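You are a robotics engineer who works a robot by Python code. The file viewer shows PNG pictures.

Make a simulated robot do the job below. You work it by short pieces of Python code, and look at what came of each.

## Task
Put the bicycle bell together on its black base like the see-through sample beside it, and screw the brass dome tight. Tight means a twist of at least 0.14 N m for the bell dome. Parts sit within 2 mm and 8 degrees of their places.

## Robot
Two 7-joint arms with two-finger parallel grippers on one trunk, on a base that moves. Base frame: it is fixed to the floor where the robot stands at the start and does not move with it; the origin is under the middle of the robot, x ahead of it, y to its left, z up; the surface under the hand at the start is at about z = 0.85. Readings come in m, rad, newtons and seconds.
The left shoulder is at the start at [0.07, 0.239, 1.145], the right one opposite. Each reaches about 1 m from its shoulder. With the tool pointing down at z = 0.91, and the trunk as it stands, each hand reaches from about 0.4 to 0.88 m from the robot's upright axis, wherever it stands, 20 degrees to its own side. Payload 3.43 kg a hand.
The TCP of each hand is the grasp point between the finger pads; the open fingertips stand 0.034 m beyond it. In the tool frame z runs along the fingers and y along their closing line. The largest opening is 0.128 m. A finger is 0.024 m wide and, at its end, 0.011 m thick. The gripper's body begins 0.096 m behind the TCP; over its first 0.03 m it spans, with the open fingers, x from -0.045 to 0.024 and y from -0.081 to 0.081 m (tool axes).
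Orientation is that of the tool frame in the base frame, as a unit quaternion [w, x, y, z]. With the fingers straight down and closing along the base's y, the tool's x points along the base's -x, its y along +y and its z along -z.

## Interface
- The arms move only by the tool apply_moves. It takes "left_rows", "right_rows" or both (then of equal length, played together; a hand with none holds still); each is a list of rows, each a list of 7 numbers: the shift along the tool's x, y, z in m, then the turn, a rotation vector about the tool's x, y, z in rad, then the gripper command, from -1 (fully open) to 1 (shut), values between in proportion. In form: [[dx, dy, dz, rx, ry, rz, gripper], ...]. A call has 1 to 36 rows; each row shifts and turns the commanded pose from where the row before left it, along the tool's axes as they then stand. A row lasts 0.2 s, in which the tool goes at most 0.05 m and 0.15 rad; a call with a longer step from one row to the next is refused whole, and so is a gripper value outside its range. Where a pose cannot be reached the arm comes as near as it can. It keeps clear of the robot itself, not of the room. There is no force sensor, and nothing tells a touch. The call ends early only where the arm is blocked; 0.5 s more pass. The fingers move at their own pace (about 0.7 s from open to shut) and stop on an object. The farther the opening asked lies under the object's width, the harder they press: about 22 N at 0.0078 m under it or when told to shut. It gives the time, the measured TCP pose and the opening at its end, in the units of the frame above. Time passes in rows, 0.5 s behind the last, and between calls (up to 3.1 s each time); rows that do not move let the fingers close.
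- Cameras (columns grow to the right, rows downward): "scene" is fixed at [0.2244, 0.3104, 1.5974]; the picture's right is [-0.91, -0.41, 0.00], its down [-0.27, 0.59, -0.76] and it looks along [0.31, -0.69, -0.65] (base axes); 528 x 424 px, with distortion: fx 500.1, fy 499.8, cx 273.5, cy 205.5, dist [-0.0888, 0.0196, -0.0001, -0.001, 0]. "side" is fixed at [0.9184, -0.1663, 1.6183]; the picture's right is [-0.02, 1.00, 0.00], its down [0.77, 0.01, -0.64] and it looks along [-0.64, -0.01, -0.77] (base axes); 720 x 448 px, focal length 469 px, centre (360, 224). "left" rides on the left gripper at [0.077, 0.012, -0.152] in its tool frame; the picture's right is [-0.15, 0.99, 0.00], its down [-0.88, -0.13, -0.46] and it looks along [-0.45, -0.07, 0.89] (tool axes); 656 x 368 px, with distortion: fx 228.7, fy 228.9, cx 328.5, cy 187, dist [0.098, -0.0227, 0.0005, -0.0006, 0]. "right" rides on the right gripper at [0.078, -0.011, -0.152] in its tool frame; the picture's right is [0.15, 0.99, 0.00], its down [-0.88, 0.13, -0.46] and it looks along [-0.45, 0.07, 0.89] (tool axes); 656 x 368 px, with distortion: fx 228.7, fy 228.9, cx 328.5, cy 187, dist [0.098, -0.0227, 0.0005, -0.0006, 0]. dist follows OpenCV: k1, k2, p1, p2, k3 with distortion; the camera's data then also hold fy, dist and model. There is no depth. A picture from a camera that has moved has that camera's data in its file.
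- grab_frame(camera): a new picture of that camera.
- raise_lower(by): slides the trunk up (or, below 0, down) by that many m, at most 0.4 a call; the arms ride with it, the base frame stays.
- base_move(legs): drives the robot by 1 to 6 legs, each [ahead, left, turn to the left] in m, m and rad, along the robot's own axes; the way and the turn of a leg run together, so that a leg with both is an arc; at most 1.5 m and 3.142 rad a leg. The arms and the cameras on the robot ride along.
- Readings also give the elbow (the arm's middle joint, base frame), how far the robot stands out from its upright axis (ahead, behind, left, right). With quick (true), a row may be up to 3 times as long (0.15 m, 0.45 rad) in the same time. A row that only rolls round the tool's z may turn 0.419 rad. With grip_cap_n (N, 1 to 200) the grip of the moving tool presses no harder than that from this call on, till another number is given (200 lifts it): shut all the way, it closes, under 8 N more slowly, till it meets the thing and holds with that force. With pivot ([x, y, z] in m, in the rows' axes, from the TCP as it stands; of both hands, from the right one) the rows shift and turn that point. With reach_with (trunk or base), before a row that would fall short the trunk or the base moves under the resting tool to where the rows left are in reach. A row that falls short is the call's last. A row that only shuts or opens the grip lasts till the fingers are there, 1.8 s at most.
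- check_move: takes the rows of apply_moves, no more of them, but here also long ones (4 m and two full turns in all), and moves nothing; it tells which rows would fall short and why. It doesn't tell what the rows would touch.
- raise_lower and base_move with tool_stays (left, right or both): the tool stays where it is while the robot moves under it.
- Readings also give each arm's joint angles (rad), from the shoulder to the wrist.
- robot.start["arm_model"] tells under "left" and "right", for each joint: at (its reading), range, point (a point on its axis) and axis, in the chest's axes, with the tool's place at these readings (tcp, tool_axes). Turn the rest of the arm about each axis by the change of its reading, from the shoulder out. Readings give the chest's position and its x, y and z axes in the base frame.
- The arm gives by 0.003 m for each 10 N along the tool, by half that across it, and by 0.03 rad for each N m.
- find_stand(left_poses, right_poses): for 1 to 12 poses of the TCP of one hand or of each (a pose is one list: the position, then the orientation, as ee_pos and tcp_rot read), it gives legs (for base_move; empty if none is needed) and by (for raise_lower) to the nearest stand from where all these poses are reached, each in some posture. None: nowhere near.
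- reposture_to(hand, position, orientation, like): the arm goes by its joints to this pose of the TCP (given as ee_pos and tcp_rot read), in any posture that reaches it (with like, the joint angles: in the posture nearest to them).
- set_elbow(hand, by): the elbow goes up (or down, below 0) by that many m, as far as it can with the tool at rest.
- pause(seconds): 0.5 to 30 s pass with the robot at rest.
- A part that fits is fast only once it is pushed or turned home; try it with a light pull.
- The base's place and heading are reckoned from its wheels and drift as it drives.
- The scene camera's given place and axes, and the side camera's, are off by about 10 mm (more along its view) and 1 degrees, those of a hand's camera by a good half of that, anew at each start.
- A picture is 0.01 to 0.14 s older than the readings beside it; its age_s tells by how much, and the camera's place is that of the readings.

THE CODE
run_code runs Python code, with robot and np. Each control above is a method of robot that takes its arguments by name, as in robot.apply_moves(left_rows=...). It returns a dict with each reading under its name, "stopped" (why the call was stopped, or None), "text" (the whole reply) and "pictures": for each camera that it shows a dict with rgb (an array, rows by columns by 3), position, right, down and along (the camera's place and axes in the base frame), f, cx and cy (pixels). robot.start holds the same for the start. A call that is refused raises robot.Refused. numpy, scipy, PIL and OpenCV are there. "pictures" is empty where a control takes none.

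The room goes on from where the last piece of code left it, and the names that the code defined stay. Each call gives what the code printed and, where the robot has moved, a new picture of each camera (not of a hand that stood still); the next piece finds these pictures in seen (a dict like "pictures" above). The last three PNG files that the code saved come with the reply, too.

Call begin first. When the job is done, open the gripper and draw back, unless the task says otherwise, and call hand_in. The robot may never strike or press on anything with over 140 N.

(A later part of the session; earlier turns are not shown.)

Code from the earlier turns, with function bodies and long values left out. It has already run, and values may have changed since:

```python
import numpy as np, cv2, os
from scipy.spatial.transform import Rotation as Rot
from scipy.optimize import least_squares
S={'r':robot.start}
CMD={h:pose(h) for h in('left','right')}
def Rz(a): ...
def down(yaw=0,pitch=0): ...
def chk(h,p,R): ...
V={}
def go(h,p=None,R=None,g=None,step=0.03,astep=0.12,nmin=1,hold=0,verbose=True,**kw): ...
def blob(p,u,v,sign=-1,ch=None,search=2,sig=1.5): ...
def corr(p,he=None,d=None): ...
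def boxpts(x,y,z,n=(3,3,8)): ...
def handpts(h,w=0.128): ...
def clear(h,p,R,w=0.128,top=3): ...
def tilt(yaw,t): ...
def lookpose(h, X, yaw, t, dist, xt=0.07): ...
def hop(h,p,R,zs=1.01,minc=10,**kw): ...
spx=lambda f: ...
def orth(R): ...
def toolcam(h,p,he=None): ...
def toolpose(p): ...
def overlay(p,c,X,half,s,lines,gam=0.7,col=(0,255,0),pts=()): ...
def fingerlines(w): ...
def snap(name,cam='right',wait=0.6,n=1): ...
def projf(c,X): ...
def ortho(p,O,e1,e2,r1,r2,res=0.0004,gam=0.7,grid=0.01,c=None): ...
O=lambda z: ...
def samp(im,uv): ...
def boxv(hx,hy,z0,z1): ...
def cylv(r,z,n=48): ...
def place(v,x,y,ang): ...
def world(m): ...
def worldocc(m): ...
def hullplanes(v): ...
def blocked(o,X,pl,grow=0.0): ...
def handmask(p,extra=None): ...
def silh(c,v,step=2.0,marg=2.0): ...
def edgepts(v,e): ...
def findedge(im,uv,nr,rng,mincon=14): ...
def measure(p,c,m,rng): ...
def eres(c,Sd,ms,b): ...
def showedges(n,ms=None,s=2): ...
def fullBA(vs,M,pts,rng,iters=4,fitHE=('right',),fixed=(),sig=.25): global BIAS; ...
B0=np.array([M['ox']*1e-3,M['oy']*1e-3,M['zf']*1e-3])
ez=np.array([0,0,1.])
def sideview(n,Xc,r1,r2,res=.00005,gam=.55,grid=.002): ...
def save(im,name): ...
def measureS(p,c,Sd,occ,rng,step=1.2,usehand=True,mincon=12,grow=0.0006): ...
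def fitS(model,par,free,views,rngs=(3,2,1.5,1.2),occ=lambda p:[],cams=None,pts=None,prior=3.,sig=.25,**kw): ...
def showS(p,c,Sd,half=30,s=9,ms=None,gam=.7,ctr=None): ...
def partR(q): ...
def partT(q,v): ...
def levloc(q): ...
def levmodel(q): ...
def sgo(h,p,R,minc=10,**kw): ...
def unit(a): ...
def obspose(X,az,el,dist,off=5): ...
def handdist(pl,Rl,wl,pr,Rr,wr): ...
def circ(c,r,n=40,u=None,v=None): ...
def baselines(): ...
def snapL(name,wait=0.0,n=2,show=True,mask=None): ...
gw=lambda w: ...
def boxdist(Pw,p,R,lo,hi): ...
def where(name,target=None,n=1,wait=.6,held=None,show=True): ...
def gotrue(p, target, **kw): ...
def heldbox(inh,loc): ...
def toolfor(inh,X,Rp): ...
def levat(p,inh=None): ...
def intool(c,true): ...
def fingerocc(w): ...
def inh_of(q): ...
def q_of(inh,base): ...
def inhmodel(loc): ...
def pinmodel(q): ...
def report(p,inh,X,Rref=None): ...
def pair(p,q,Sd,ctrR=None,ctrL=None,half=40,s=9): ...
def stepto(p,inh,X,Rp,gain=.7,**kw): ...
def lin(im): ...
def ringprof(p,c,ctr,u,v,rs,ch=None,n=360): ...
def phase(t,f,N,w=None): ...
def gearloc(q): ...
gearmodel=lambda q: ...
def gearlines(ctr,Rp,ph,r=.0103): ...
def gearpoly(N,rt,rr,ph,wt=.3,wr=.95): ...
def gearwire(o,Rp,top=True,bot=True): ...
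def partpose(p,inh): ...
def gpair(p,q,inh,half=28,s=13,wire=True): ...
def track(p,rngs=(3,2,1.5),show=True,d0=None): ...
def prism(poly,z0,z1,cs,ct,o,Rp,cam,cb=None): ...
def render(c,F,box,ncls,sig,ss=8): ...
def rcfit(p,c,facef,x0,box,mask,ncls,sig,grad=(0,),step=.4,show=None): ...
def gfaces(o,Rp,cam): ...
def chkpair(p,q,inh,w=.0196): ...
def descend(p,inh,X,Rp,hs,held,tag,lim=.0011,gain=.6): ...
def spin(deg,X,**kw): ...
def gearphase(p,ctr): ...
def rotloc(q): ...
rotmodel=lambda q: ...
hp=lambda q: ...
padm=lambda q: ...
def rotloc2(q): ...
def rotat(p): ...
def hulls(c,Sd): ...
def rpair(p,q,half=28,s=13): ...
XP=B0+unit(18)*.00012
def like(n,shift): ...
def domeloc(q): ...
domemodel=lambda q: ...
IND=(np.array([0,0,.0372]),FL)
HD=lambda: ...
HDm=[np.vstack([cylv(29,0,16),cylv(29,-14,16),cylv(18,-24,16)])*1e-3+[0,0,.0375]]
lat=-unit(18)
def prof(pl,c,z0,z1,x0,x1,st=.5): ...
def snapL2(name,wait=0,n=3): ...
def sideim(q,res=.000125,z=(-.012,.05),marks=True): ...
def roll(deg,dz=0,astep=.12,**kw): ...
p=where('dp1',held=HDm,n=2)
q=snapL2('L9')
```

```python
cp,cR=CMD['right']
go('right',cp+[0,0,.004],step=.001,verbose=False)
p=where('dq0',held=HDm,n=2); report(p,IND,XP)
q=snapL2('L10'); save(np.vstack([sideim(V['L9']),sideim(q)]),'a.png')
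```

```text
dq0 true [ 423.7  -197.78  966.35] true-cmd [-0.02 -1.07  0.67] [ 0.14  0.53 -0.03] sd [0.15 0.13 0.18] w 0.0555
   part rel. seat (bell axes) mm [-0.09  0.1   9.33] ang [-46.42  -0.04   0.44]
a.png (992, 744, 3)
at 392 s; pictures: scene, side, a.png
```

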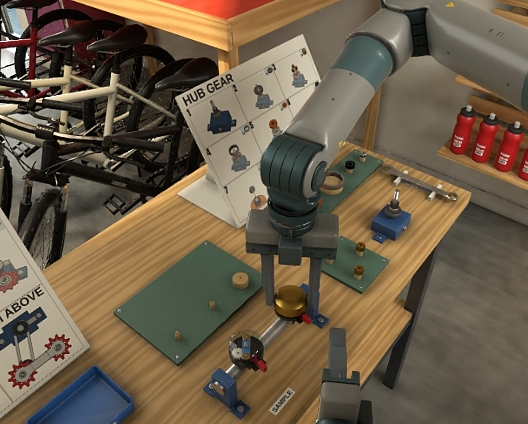

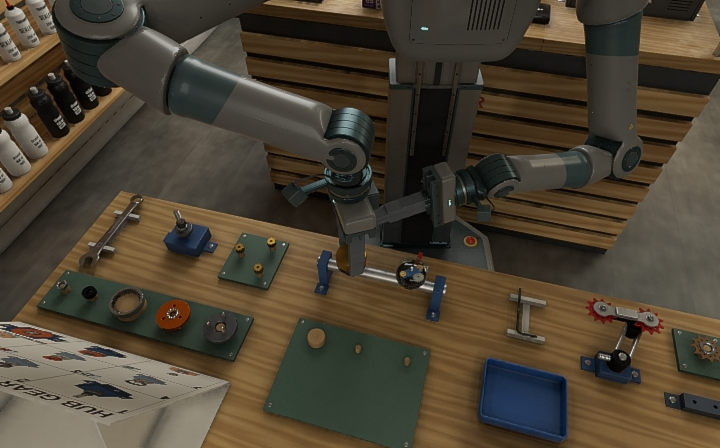

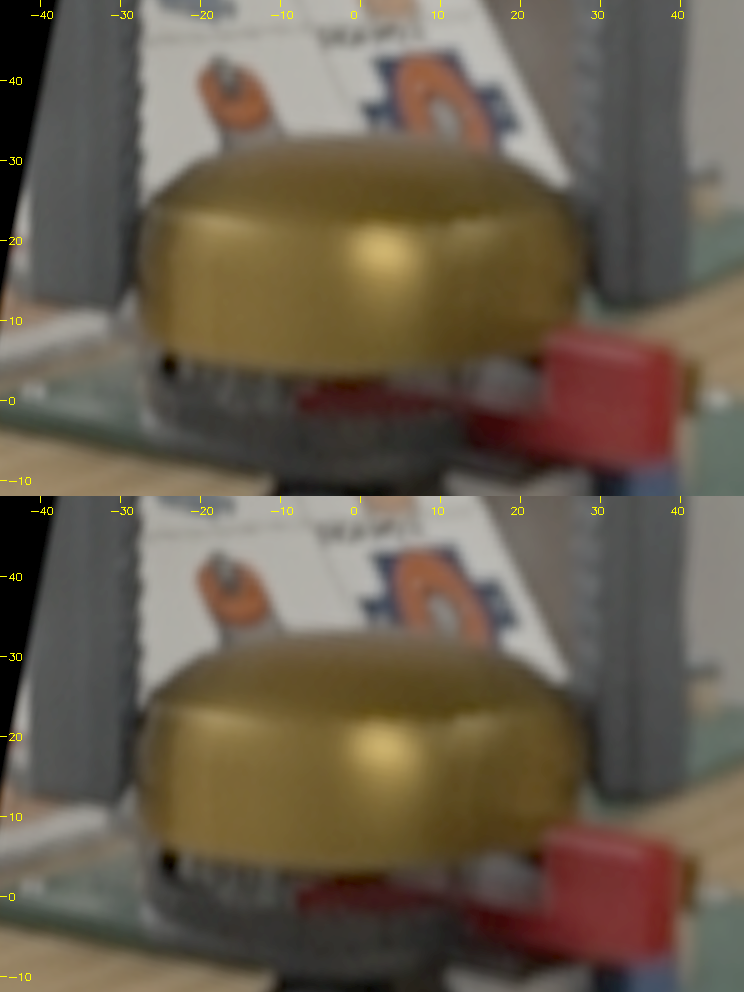

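```python
def tipz(p): return (p['true'][0][2]-.034-B0[2])*1e3
def yawof(R): return np.degrees(np.arctan2(-R[1,0],-R[0,0]))
print(yawof(down(-162)),yawof(CMD['right'][1]))
def domeocc(p):
    # dome on the post, in tool axes (occluder for the tracker)
    tp,tR=p
    return [(np.vstack([cylv(29.5,3,16),cylv(29.5,24,16),cylv(18,33,16)])*1e-3+B0-tp)@tR]
def wh(name,n=2,show=True):
    cp,cR=CMD['right']
    p=where(name,held=domeocc((cp+[0,-.001,.0028],cR)),n=n,show=False)
    tp,tR=p['true']; e=tp+tR[:,2]*.03-XP; rv=np.degrees(Rot.from_matrix(tR@cR.T).as_rotvec())
    rr=np.degrees(Rot.from_matrix(p['tcp'][1]@cR.T).as_rotvec())
    p['lag']=rv[2]
    if show: print(name,'axis off',np.round(e[:2]*1e3,2),'tip %.2f'%tipz(p),'tilt',np.round(np.degrees(tR[:2,2]),2),'true-cmd',np.round((tp-cp)*1e3,2),'yaw lag cam %.2f read %.2f'%(rv[2],rr[2]),'w',p['w'],'j7',S['r']['right_joint angles'][6])
    return p
cp,cR=CMD['right']
go('right',cp+[0,0,-.002],step=.001,verbose=False)
go('right',g=gw(.068),hold=1)
p=wh('dr0')
cp,cR=CMD['right']
go('right',cp+[0,0,.006],step=.003,verbose=False)
p=wh('dr1')
print(chk('right',CMD['right'][0],Rz(90)@CMD['right'][1]))
q=snapL2('L11'); save(np.vstack([sideim(V['L10']),sideim(q)]),'a.png')
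```

```text
-162.0 108.26960633423428
right at [ 0.4228 -0.1983  0.9661] err mm [-0.92 -1.59  2.42] rot err deg [0.02 0.39 0.12] w 0.0688
dr0 axis off [ 0.08 -0.06] tip 12.78 tilt [-0.26 -0.33] true-cmd [-0.11 -0.88  2.93] yaw lag cam -0.04 read -0.04 w 0.0688 j7 2.691
dr1 axis off [ 0.66 -0.  ] tip 19.04 tilt [-0.27 -0.37] true-cmd [ 0.47 -0.81  3.18] yaw lag cam -0.04 read -0.04 w 0.0688 j7 2.688
every row is in reach
a.png (992, 744, 3)
at 396 s; pictures: scene, right, side, a.png
```

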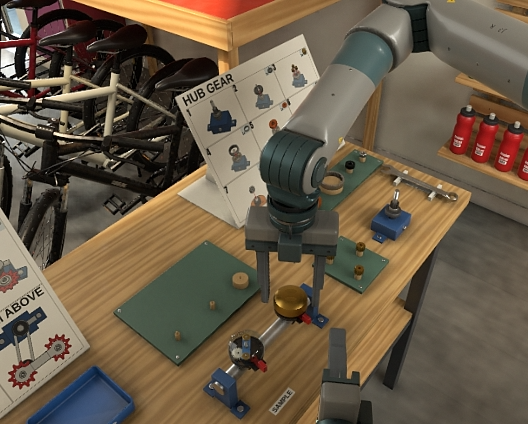

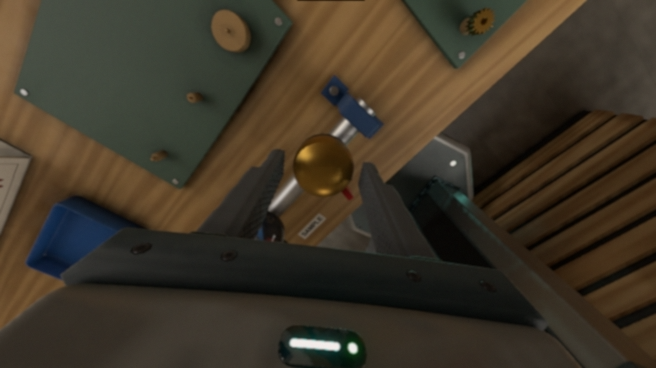

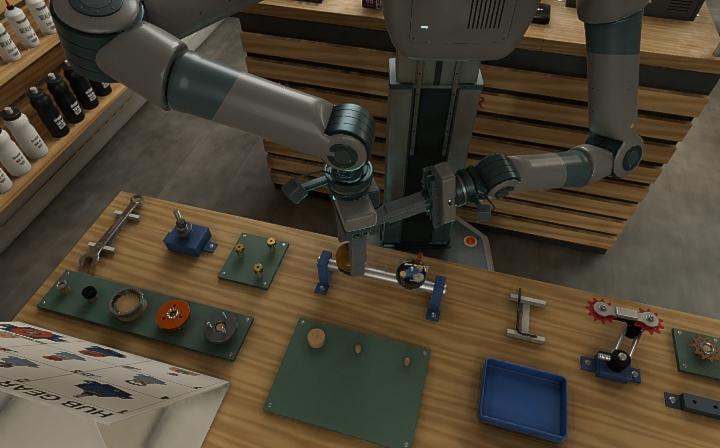

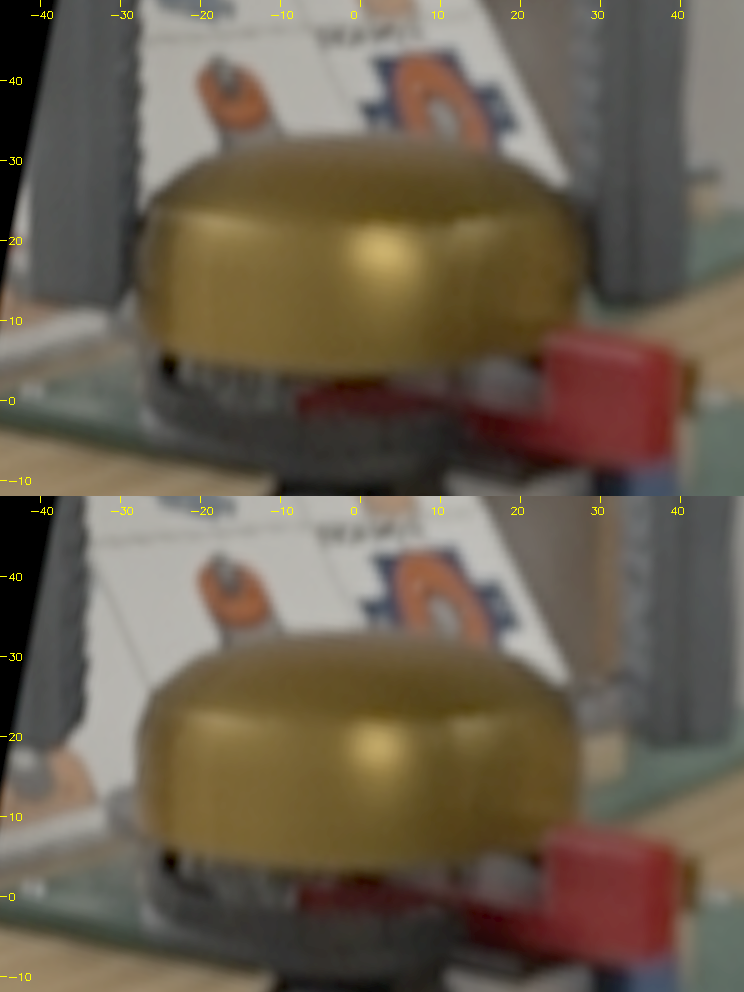

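```python
roll(90,astep=.25); p=wh('dr2')
roll(90,astep=.25); p=wh('dr3')
def centre(p,tip,level=True):
    tp,tR=p['true']; y=yawof(CMD['right'][1])
    R=down(yawof(tR)) if level else tR
    gotrue(p,(np.r_[XP[:2],B0[2]+tip*1e-3+.034],R),step=.002)
centre(p,16.0); p=wh('dr4')
q=snapL2('L12'); save(sideim(q),'a.png')
```

```text
dr2 axis off [0.38 0.16] tip 18.84 tilt [ 0. -0.] true-cmd [ 0.05 -0.84  2.98] yaw lag cam -0.03 read -0.08 w 0.0688 j7 1.127
dr3 axis off [ 0.14 -0.03] tip 18.49 tilt [-0.32  0.3 ] true-cmd [-0.03 -1.19  2.63] yaw lag cam 0.10 read 0.03 w 0.0688 j7 -0.442
dr4 axis off [0.45 0.1 ] tip 16.21 tilt [-0.16 -0.07] true-cmd [ 0.5  -1.06  2.84] yaw lag cam 0.07 read 0.12 w 0.0688 j7 -0.433
a.png (496, 744, 3)
at 403 s; pictures: scene, right, side, a.png
```

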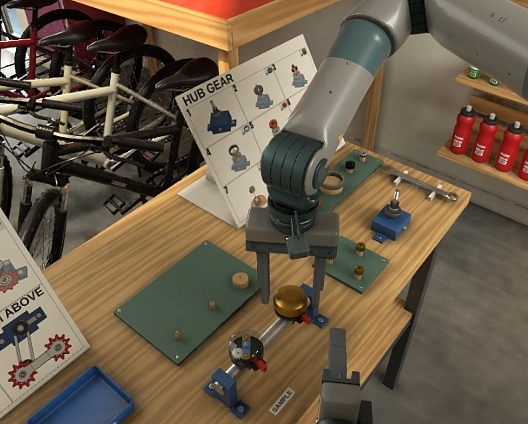

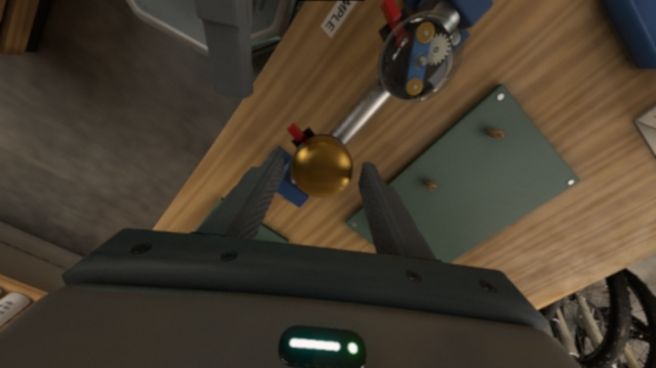

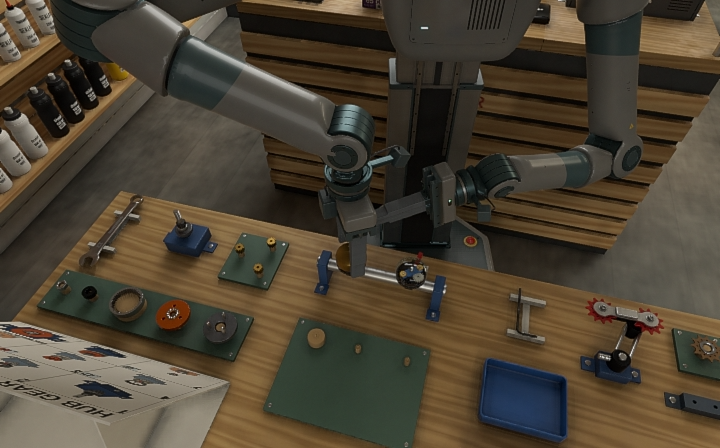

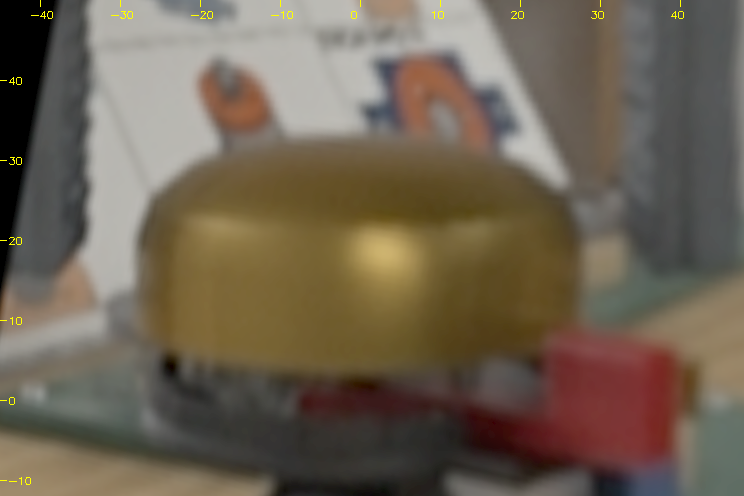

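```python
def domeh(q):
    c=corr(q); out=[]
    for (x0,x1,z0,z1,sg) in [(-14,-4,26,36,1),(-14,-2,-4,8,-1)]:
        xs=np.arange(x0,x1+.1,.5); zs=np.arange(z0,z1+.01,.1)
        Xw=B0+xs[None,:,None]*1e-3*lat+zs[:,None,None]*1e-3*ez
        uv=projf(c,Xw).astype(np.float32)
        im=cv2.remap(q['rgb'].astype(np.float32),uv[...,0],uv[...,1],cv2.INTER_CUBIC).mean(1)
        f=im[:,2] if sg>0 else -(im[:,1]-im[:,2])
        g=np.gradient(cv2.GaussianBlur(f[:,None],(1,0),0,sigmaY=3)[:,0]); i=np.argmax(g[5:-5])+5
        w=np.clip(g[max(i-10,0):i+11]-.4*g[i],0,None); out.append(round(float((zs[max(i-10,0):i+11]*w).sum()/w.sum()),2))
    return out
print([domeh(V[k]) for k in('L9','L10','L11','L12')])
go('right',g=gw(.060),verbose=False)
go('right',g=1.,hold=4,grip_cap_n=6,verbose=False)
p=wh('ds0')
for i in range(4):
    roll(-45,dz=-.00025,astep=.15); p=wh(f'ds{i+1}')
    if abs(p['lag'])>.6: print('resistance'); break
q=snapL2('L13'); print(domeh(q)); save(np.vstack([sideim(V['L12']),sideim(q)]),'a.png')
```

```text
[[32.98, -1.69], [33.07, -3.48], [32.96, -3.63], [32.89, -1.0]]
ds0 axis off [ 0.1 -0.1] tip 16.46 tilt [-0.08  0.16] true-cmd [ 0.11 -1.37  3.08] yaw lag cam 0.05 read 0.12 w 0.0556 j7 -0.435
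ds1 axis off [-0.16 -0.05] tip 16.63 tilt [-0.17 -0.11] true-cmd [-0.1  -1.18  3.51] yaw lag cam 0.15 read 0.07 w 0.0556 j7 0.344
ds2 axis off [-0.1   0.15] tip 16.78 tilt [-0.25 -0.04] true-cmd [-0.01 -1.02  3.91] yaw lag cam -0.12 read -0.21 w 0.0556 j7 1.124
ds3 axis off [0.06 0.23] tip 17.03 tilt [-0.26  0.11] true-cmd [ 0.17 -1.02  4.41] yaw lag cam -0.03 read -0.09 w 0.0556 j7 1.902
ds4 axis off [-0.18  0.04] tip 16.56 tilt [-0.1   0.08] true-cmd [-0.16 -1.19  4.19] yaw lag cam -0.02 read 0.12 w 0.0554 j7 2.688
[32.57, -1.7]
a.png (992, 744, 3)
at 415 s; pictures: scene, right, side, a.png
```

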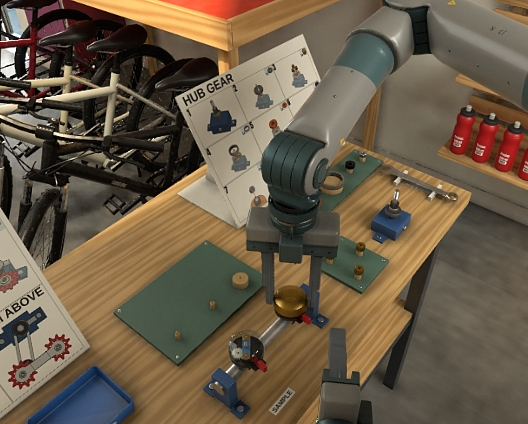

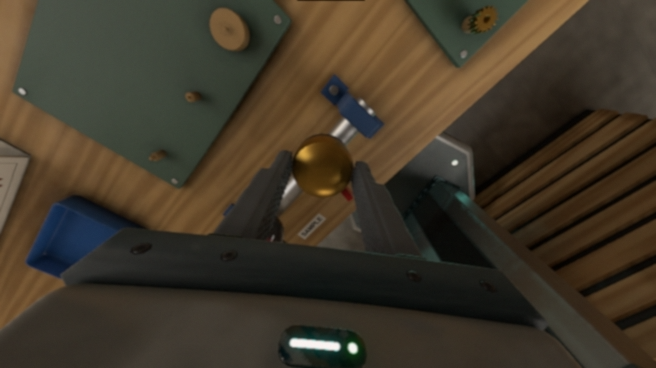

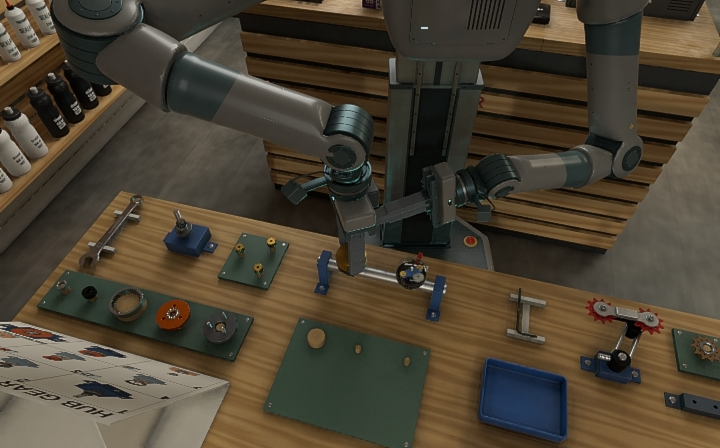

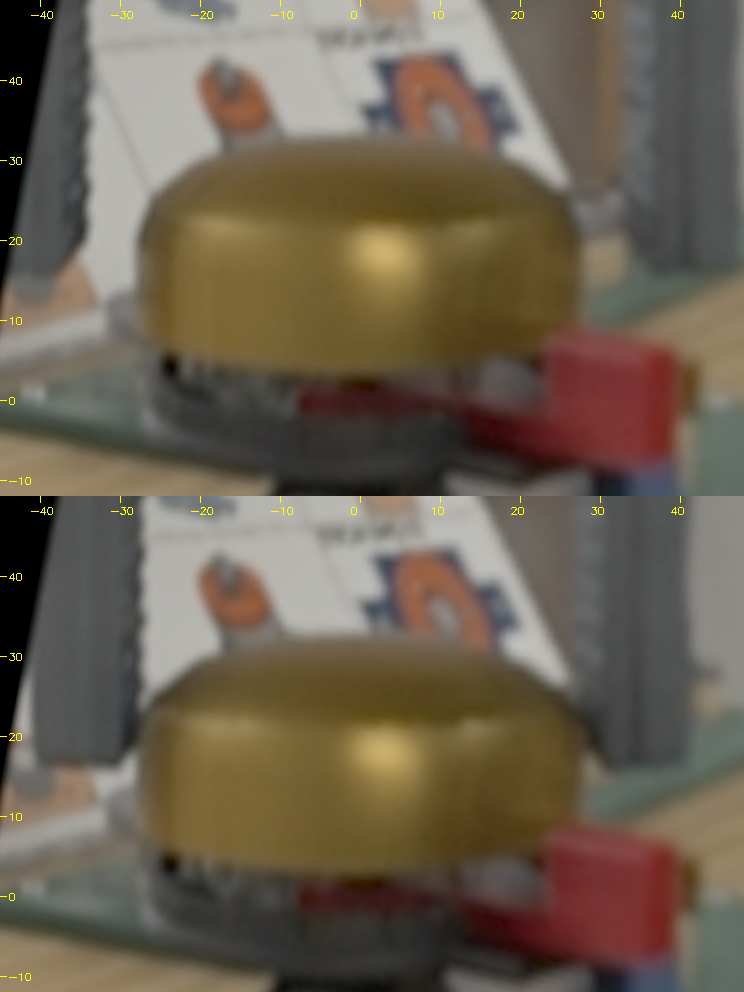

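```python
HIST=[domeh(V['L13'])[0]]; NS=[0]
def stroke(p,tip=15.6,cap=6):
    NS[0]+=1; t=f'k{NS[0]}'
    cp,cR=CMD['right']; dz=(p['true'][0]-cp)[2]-.0031
    go('right',cp+[0,0,np.clip(dz,-.002,.002)],step=.001,verbose=False)
    go('right',g=gw(.068),hold=1,verbose=False)
    cp,cR=CMD['right']; go('right',cp+[0,0,.0025],step=.003,verbose=False)
    p=wh(t+'a',n=1,show=False); assert tipz(p)>15.5 and p['w']>.065,(tipz(p),p['w'])
    roll(90,astep=.25); roll(90,astep=.25)
    p=wh(t+'b',n=1,show=False); centre(p,tip); p=wh(t+'c',n=1)
    e=np.linalg.norm((p['true'][0]-XP)[:2]); assert e<.001 and tipz(p)>14.5,(e,tipz(p))
    go('right',g=gw(.060),verbose=False); go('right',g=1.,hold=4,grip_cap_n=cap,verbose=False)
    ok=True
    for i in range(2):
        roll(-90,dz=-.0002,astep=.15); p=wh(t+'d%d'%i,n=1)
        if abs(p['lag'])>.5: ok=False
    q=snapL2('L'+t); h=domeh(q)[0]; print('   dome top %.2f, change %.2f'%(h,h-HIST[-1])); ok&=(HIST[-1]-h)>.22; HIST.append(h)
    return p,ok
for j in range(3):
    p,ok=stroke(p)
    if not ok: print('stop'); break
save(np.vstack([sideim(V['L13']),sideim(V[f'Lk{NS[0]}'])]),'a.png')
```

```text
k1c axis off [0.27 0.47] tip 15.69 tilt [-0.13  0.17] true-cmd [ 0.37 -0.61  3.65] yaw lag cam 0.05 read -0.04 w 0.0677 j7 -0.435
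k1d0 axis off [-0.2  -0.12] tip 16.42 tilt [-0.2   0.01] true-cmd [-0.06 -1.11  4.58] yaw lag cam 0.36 read 0.37 w 0.0556 j7 1.119
k1d1 axis off [-0.21  0.63] tip 16.10 tilt [-0.36  0.51] true-cmd [ 0.   -0.62  4.46] yaw lag cam 0.04 read -0.04 w 0.0556 j7 2.683
   dome top 32.47, change -0.10
stop
a.png (992, 744, 3)
at 433 s; pictures: scene, side, a.png
```

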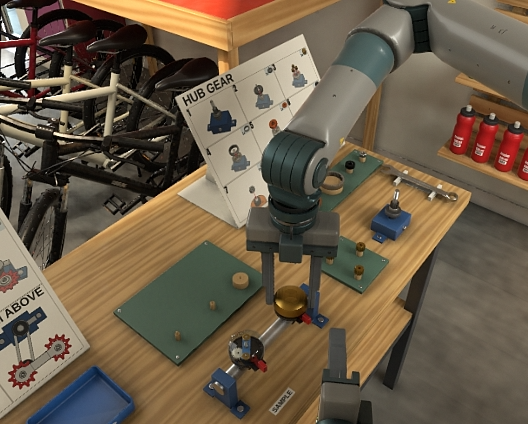

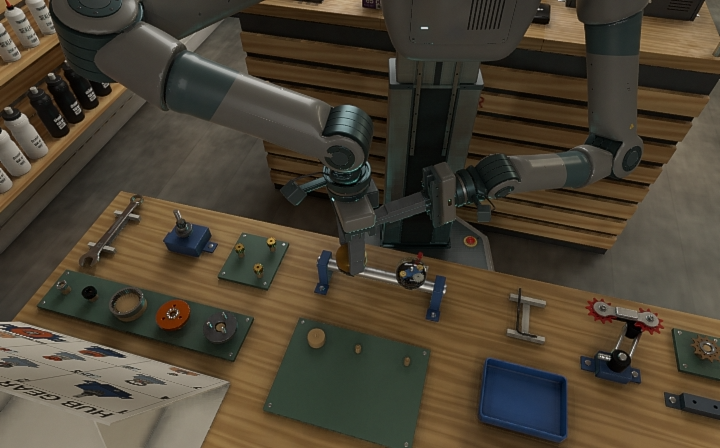

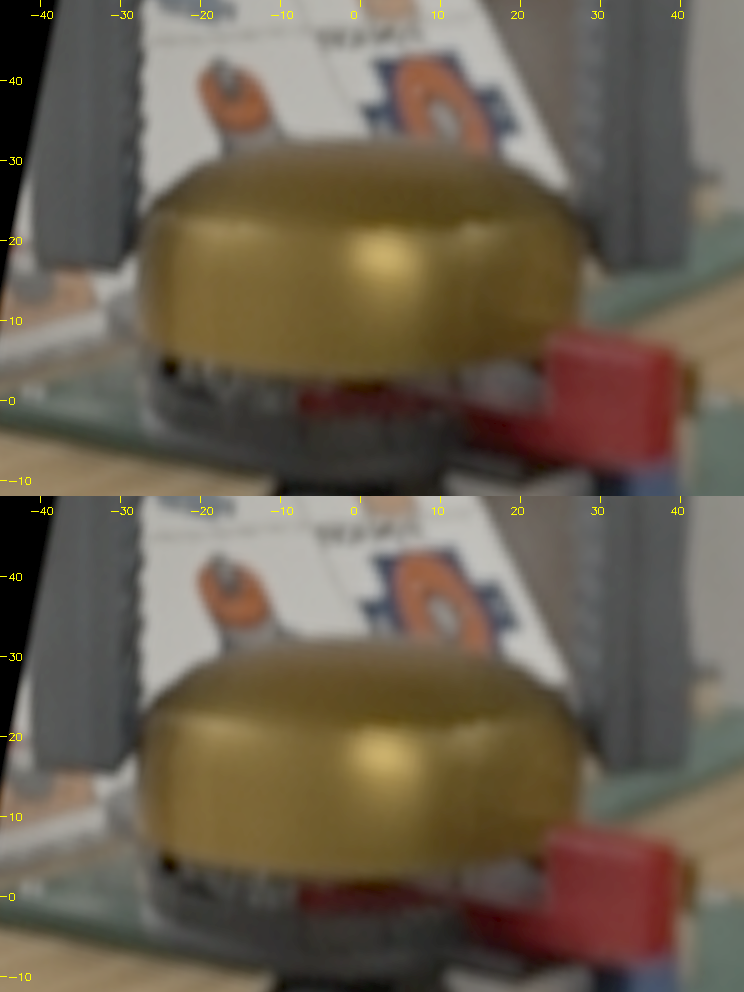

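```python
def patch(q,x0,x1,z0,z1,dx=0,dz=0,c=None):
    xs=np.arange(x0,x1+.1,.5)+dx; zs=np.arange(z0,z1+.01,.4)+dz
    Xw=B0+xs[None,:,None]*1e-3*lat+zs[:,None,None]*1e-3*ez
    uv=projf(c or corr(q),Xw)
    from scipy.ndimage import map_coordinates
    if 'sp' not in q:
        from scipy.ndimage import spline_filter
        q['sp']=[spline_filter(q['rgb'][...,k].astype(float)) for k in range(3)]
    return np.stack([map_coordinates(q['sp'][k],[uv[...,1],uv[...,0]],prefilter=False) for k in range(3)],-1)
def reg(qa,qb,box,z0=0):
    A=patch(qa,*box); cb=corr(qb)
    def f(x):
        Bp=patch(qb,*box,x[0],x[1],c=cb); g=(A*Bp).sum()/(Bp*Bp).sum(); return (Bp*g-A).ravel()
    s=least_squares(f,[0.01,z0+.01],diff_step=None,x_scale=1,loss='soft_l1',f_scale=3); return np.round(s.x,2)
def dreg(a,b,h=0):
    qa,qb=V[a],V[b]
    print(a,'->',b,'highlight',reg(qa,qb,(-4,10,13+h,25+h)),'shoulder L',reg(qa,qb,(-23,-12,19+h,26+h)),'top R',reg(qa,qb,(17,23,26+h,31+h)),'rim',reg(qa,qb,(-16,-6,2+h,7+h)),'| paddle',reg(qa,qb,(27,41,-10,4)),'bg',reg(qa,qb,(-22,15,36,46)))
for a,b in [('L9','L10'),('L9','L11'),('L9','L13'),('L13','Lk1')]: dreg(a,b)
```

```text
L9 -> L10 highlight [ 0.03 -0.03] shoulder L [-0.09  0.03] top R [-0.19  0.15] rim [-0.12 -0.02] | paddle [-0.01 -0.05] bg [-0.17  0.04]
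L9 -> L11 highlight [-0.86  0.19] shoulder L [-0.11 -0.17] top R [-0.17  0.12] rim [-0.78  0.03] | paddle [-0.02 -0.09] bg [-0.08 -0.17]
L9 -> L13 highlight [ 0.17 -0.57] shoulder L [ 0.18 -0.68] top R [-0.05 -0.44] rim [ 0.17 -0.58] | paddle [ 0.   -0.14] bg [-0.05 -0.23]
L13 -> Lk1 highlight [-0.06 -0.38] shoulder L [-0.22 -0.26] top R [-0.07 -0.28] rim [ 0.29 -0.34] | paddle [-0.05  0.05] bg [-0.11  0.02]
at 433 s; pictures: none, as the robot has not moved
```

```python
TOT=[-.8]; LAST=['Lk1']
def sink(a,b):
    qa,qb=V[a],V[b]; h=TOT[-1]+.4
    d=np.array([reg(qa,qb,bx)[1] for bx in [(-4,10,13+h,25+h),(-23,-12,19+h,26+h),(17,23,26+h,31+h)]]); r=np.array([reg(qa,qb,bx)[1] for bx in[(27,41,-10,4),(-22,15,36,46)]])
    return np.median(d)-r.mean(),d,r
def stroke(p,tip=15.6,cap=6):
    NS[0]+=1; t=f'k{NS[0]}'
    cp,cR=CMD['right']; dz=(p['true'][0]-cp)[2]-.0033
    go('right',cp+[0,0,np.clip(dz,-.002,.002)],step=.001,verbose=False)
    go('right',g=gw(.068),hold=1,verbose=False)
    cp,cR=CMD['right']; go('right',cp+[0,0,.0025],step=.003,verbose=False)
    p=wh(t+'a',n=1,show=False); assert tipz(p)>15.5 and p['w']>.065,(tipz(p),p['w'])
    roll(90,astep=.25); roll(90,astep=.25)
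    p=wh(t+'b',n=1,show=False); centre(p,tip); p=wh(t+'c',n=1)
    e=np.linalg.norm((p['true'][0]-XP)[:2]); assert e<.001 and tipz(p)>14.5,(e,tipz(p))
    go('right',g=gw(.060),verbose=False); go('right',g=1.,hold=4,grip_cap_n=cap,verbose=False)
    ok=True
    for i in range(2):
        roll(-90,dz=-.0002,astep=.15); p=wh(t+'d%d'%i,n=1)
        if abs(p['lag'])>.6: ok=False
    q=snapL2('L'+t); s,d,r=sink(LAST[-1],'L'+t); TOT.append(TOT[-1]+s); LAST.append('L'+t)
    print('   sink %.2f'%s,d,r,'rim now %.2f'%(9.16+TOT[-1]),'top',domeh(q)[0]); ok&=s<-.22
    return p,ok
for j in range(3):
    p,ok=stroke(p)
    if not ok: print('stop'); break
save(np.vstack([sideim(V['Lk1']),sideim(V[LAST[-1]])]),'a.png')
```

```text
k2c axis off [-0.04  0.31] tip 16.11 tilt [0.25 0.23] true-cmd [ 0.11 -1.3   4.43] yaw lag cam 0.03 read -0.04 w 0.0675 j7 -0.426
k2d0 axis off [0.15 0.27] tip 16.45 tilt [-0.13 -0.2 ] true-cmd [ 0.51 -1.11  4.96] yaw lag cam -0.03 read -0.08 w 0.0553 j7 1.124
k2d1 axis off [-0.33  0.81] tip 16.18 tilt [-0.53  0.41] true-cmd [ 0.24 -0.89  4.9 ] yaw lag cam 0.15 read 0.12 w 0.0551 j7 2.676
   sink -0.46 [-0.46 -0.56 -0.38] [ 0.03 -0.04] rim now 7.91 top 32.27
k3c axis off [0.14 0.01] tip 16.17 tilt [-0.06  0.02] true-cmd [ 0.23 -1.71  4.92] yaw lag cam 0.18 read 0.12 w 0.0683 j7 -0.438
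k3d0 axis off [0.08 0.03] tip 16.07 tilt [-0.22 -0.11] true-cmd [ 0.25 -1.63  5.02] yaw lag cam 0.08 read 0.03 w 0.0549 j7 1.122
k3d1 axis off [-0.02  0.02] tip 16.09 tilt [-0.53  0.25] true-cmd [ 0.31 -1.83  5.24] yaw lag cam 0.28 read 0.28 w 0.0549 j7 2.672
code103:10: RuntimeWarning: invalid value encountered in scalar divide
  w=np.clip(g[max(i-10,0):i+11]-.4*g[i],0,None); out.append(round(float((zs[max(i-10,0):i+11]*w).sum()/w.sum()),2))
   sink -0.36 [-0.38 -0.34 -0.24] [-0.07  0.12] rim now 7.54 top 32.1
k4c axis off [0.25 0.38] tip 15.94 tilt [ 0.12 -0.08] true-cmd [ 0.23 -0.96  4.95] yaw lag cam 0.10 read 0.03 w 0.0679 j7 -0.431
k4d0 axis off [0.25 0.18] tip 16.73 tilt [-0.14 -0.15] true-cmd [ 0.37 -1.13  5.94] yaw lag cam 0.23 read 0.26 w 0.0548 j7 1.121
k4d1 axis off [-0.   -0.02] tip 16.32 tilt [-0.52  0.32] true-cmd [ 0.31 -1.58  5.73] yaw lag cam 0.17 read 0.12 w 0.0548 j7 2.67
   sink -0.20 [-0.68 -0.36 -0.33] [-0.16 -0.16] rim now 7.34 top 31.97
stop
a.png (992, 744, 3)
at 488 s; pictures: scene, side, a.png
```

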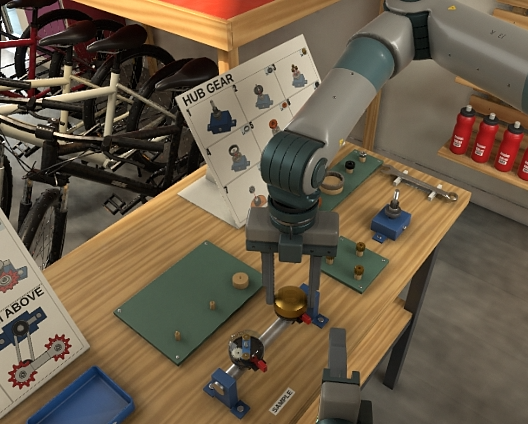

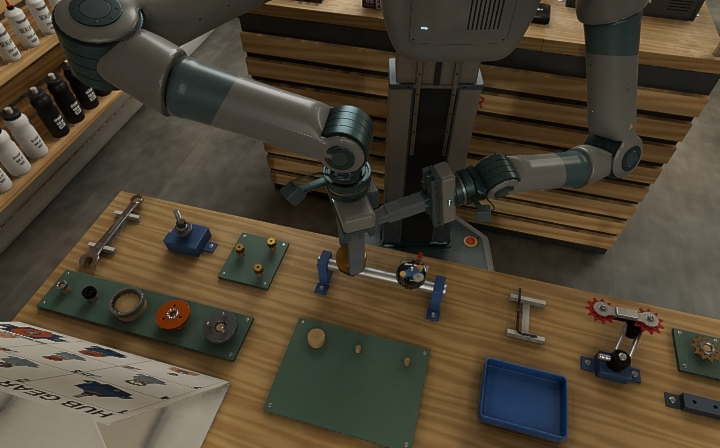

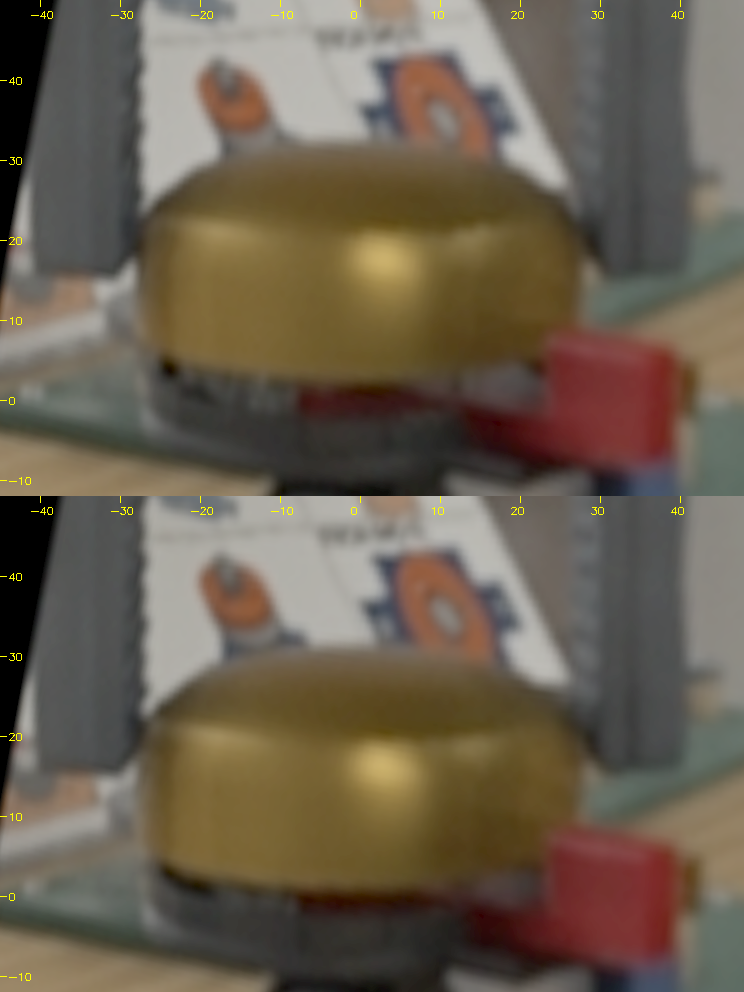

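```python
def cum(b,guess,a='L9'):
    qa,qb=V[a],V[b]
    d=np.array([reg(qa,qb,bx,guess)[1] for bx in [(-4,10,13,25),(-23,-12,19,26),(-16,-6,3.5,8)]]); r=np.array([reg(qa,qb,bx)[1] for bx in[(27,41,-10,4),(-22,15,36,46)]])
    return round(float(np.median(d)-r.mean()),2),d,r
for i,b in enumerate(['L13','Lk1','Lk2','Lk3','Lk4']): print(b,cum(b,-.4*(i+1)))
TOT[-1]=cum('Lk4',-2)[0]
def stroke(p,tip=15.0,cap=6):
    NS[0]+=1; t=f'k{NS[0]}'
    cp,cR=CMD['right']
    go('right',cp+[0,0,.0005],step=.001,verbose=False)
    go('right',g=gw(.068),hold=1,verbose=False)
    cp,cR=CMD['right']; go('right',cp+[0,0,.0025],step=.003,verbose=False)
    p=wh(t+'a',n=1,show=False); assert tipz(p)>15.5 and p['w']>.065,(tipz(p),p['w'])
    roll(90,astep=.25); roll(90,astep=.25)
    p=wh(t+'b',n=1,show=False); centre(p,tip); p=wh(t+'c',n=1)
    e=np.linalg.norm((p['true'][0]-XP)[:2]); assert e<.001 and tipz(p)>14.3,(e,tipz(p))
    go('right',g=gw(.060),verbose=False); go('right',g=1.,hold=4,grip_cap_n=cap,verbose=False)
    ok=True
    for i in range(2):
        roll(-90,dz=-.0002,astep=.15); p=wh(t+'d%d'%i,n=1)
        if abs(p['lag'])>.6: ok=False
    q=snapL2('L'+t); s,d,r=cum('L'+t,TOT[-1]-.3); TOT.append(s); LAST.append('L'+t)
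    print('   total sink %.2f'%s,d,r,'step %.2f'%(TOT[-1]-TOT[-2]),'rim now %.2f'%(9.16+TOT[-1])); ok&=TOT[-1]-TOT[-2]<-.2
    return p,ok
for j in range(2):
    p,ok=stroke(p)
    if not ok: print('stop'); break
save(np.vstack([sideim(V['Lk4']),sideim(V[LAST[-1]])]),'a.png')
```

```text
L13 (-0.38, array([-0.57, -0.68, -0.57]), array([-0.14, -0.23]))
Lk1 (-0.78, array([-0.95, -0.94, -0.86]), array([-0.1 , -0.21]))
Lk2 (-1.25, array([-1.41, -1.5 , -1.01]), array([-0.06, -0.25]))
Lk3 (-1.66, array([-1.79, -1.82, -1.57]), array([-0.14, -0.13]))
Lk4 (-1.92, array([-2.47, -2.17, -2.21]), array([-0.3 , -0.29]))
k5c axis off [0.06 0.29] tip 15.11 tilt [0.11 0.11] true-cmd [-0.05 -1.71  5.6 ] yaw lag cam 0.63 read 0.54 w 0.0677 j7 -0.443
k5d0 axis off [0.4  0.37] tip 15.61 tilt [-0.34 -0.32] true-cmd [ 0.53 -1.4   6.29] yaw lag cam 0.20 read 0.15 w 0.0549 j7 1.119
k5d1 axis off [ 0.08 -0.23] tip 15.42 tilt [-0.34  0.24] true-cmd [ 0.21 -2.3   6.3 ] yaw lag cam 0.12 read 0.12 w 0.0549 j7 2.674
   total sink -2.59 [-2.88 -2.86 -2.93] [-0.26 -0.32] step -0.67 rim now 6.57
k6c axis off [0.14 0.75] tip 15.46 tilt [ 0.12 -0.24] true-cmd [ 0.56 -0.45  5.78] yaw lag cam 0.42 read 0.37 w 0.0681 j7 -0.435
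k6d0 axis off [0.43 0.22] tip 16.05 tilt [-0.18  0.04] true-cmd [ 1.   -1.12  6.57] yaw lag cam 0.22 read 0.26 w 0.0549 j7 1.114
k6d1 axis off [ 0.05 -0.02] tip 15.81 tilt [-0.15  0.64] true-cmd [ 0.61 -1.68  6.53] yaw lag cam 0.32 read 0.37 w 0.0549 j7 2.67
   total sink -3.00 [-3.28 -3.04 -3.23] [-0.23 -0.24] step -0.41 rim now 6.16
a.png (992, 744, 3)
at 522 s; pictures: scene, side, a.png
```

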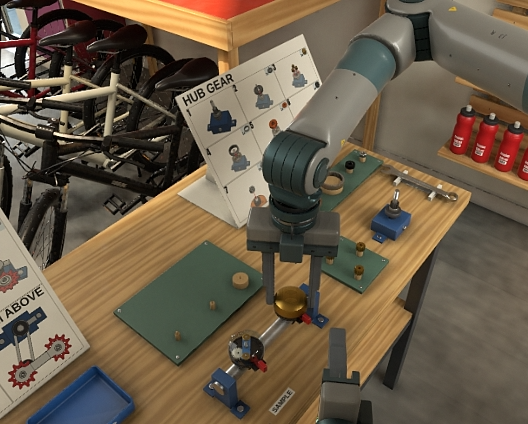

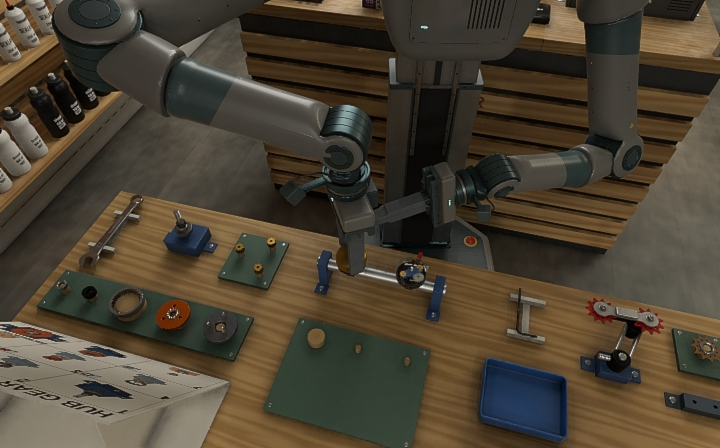

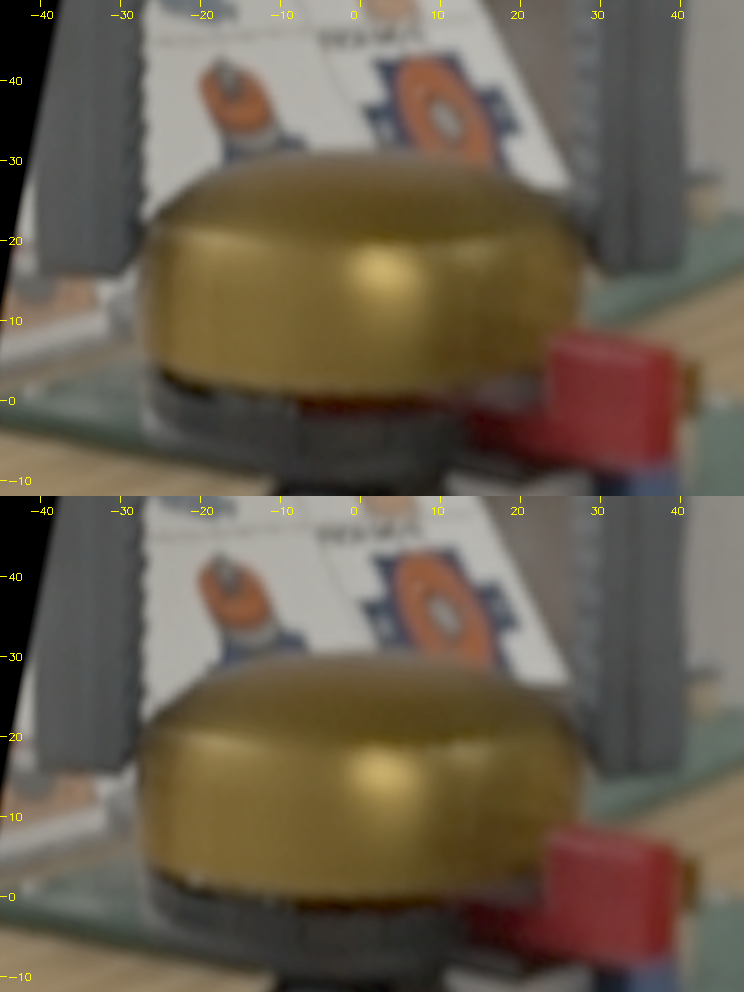

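```python
for j in range(2):
    p,ok=stroke(p)
    if not ok: print('stop'); break
save(np.vstack([sideim(V['Lk6']),sideim(V[LAST[-1]])]),'a.png')
```

```text
k7c axis off [-0.14  0.88] tip 15.00 tilt [0.29 0.09] true-cmd [-0.22 -0.75  5.8 ] yaw lag cam 0.41 read 0.22 w 0.068 j7 -0.433
k7d0 axis off [-0.06  0.33] tip 15.78 tilt [-0.44 -0.55] true-cmd [ 0.24 -0.96  6.77] yaw lag cam 0.58 read 0.49 w 0.0551 j7 1.11
k7d1 axis off [-0.22  0.65] tip 15.86 tilt [-0.62  0.73] true-cmd [ 0.18 -1.31  7.06] yaw lag cam 0.69 read 0.79 w 0.0554 j7 2.655
   total sink -3.22 [-3.29 -3.54 -3.45] [-0.22 -0.24] step -0.22 rim now 5.94
stop
a.png (992, 744, 3)
at 540 s; pictures: scene, side, a.png
```

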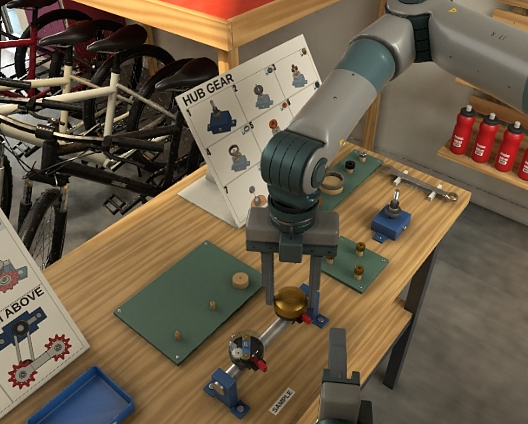

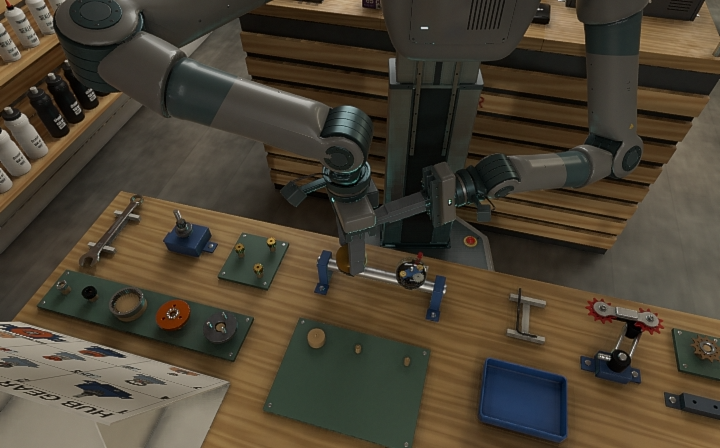

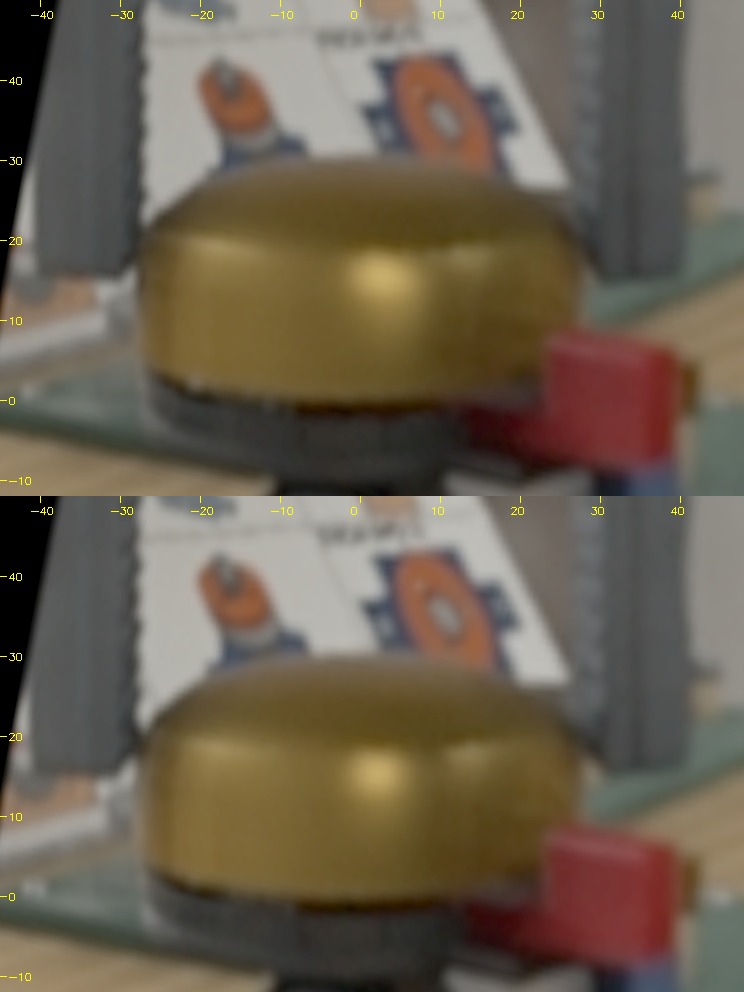

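```python
p=wh('t0',n=3)
go('right',g=gw(.068),hold=2,verbose=False)
p=wh('t1',n=3)
q=snapL2('Lt1'); print(cum('Lt1',-3.2))
cp,cR=CMD['right']; go('right',cp+[0,0,.003],step=.003,verbose=False)
p=wh('t2',n=1); assert tipz(p)>15.5
roll(92,astep=.25); roll(-2)
p=wh('t3',n=2); print('yaw',yawof(p['true'][1]))
centre(p,12); p=wh('t4',n=2)
centre(p,8.5); p=wh('t5',n=2)
q=snapL2('Lt5'); save(np.vstack([sideim(V['Lt1']),sideim(q)]),'a.png')
```

```text
t0 axis off [-0.25  0.69] tip 15.92 tilt [-0.62  0.69] true-cmd [ 0.15 -1.25  7.12] yaw lag cam 0.70 read 0.79 w 0.0554 j7 2.655
t1 axis off [0.09 0.94] tip 16.06 tilt [-0.63  0.65] true-cmd [ 0.49 -0.98  7.25] yaw lag cam 0.72 read 0.69 w 0.0679 j7 2.653
(-3.26, array([-3.55, -3.58, -3.44]), array([-0.23, -0.34]))
t2 axis off [-0.34  0.56] tip 18.93 tilt [-0.65  0.68] true-cmd [ 0.07 -1.37  7.13] yaw lag cam 0.71 read 0.69 w 0.0679 j7 2.653
t3 axis off [0.54 1.42] tip 18.95 tilt [-0.39 -0.08] true-cmd [ 0.81 -0.12  7.15] yaw lag cam 0.64 read 0.48 w 0.0679 j7 1.103
yaw -161.08897209685503
t4 axis off [ 0.09 -0.03] tip 12.23 tilt [ 0.02 -0.18] true-cmd [ 0.89 -0.06  7.38] yaw lag cam 0.65 read 0.62 w 0.0679 j7 1.112
t5 axis off [-0.6  -0.18] tip 8.23 tilt [ 0.   -0.19] true-cmd [ 0.29 -0.14  7.11] yaw lag cam 0.66 read 0.62 w 0.0679 j7 1.114
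a.png (992, 744, 3)
at 551 s; pictures: scene, right, side, a.png
```

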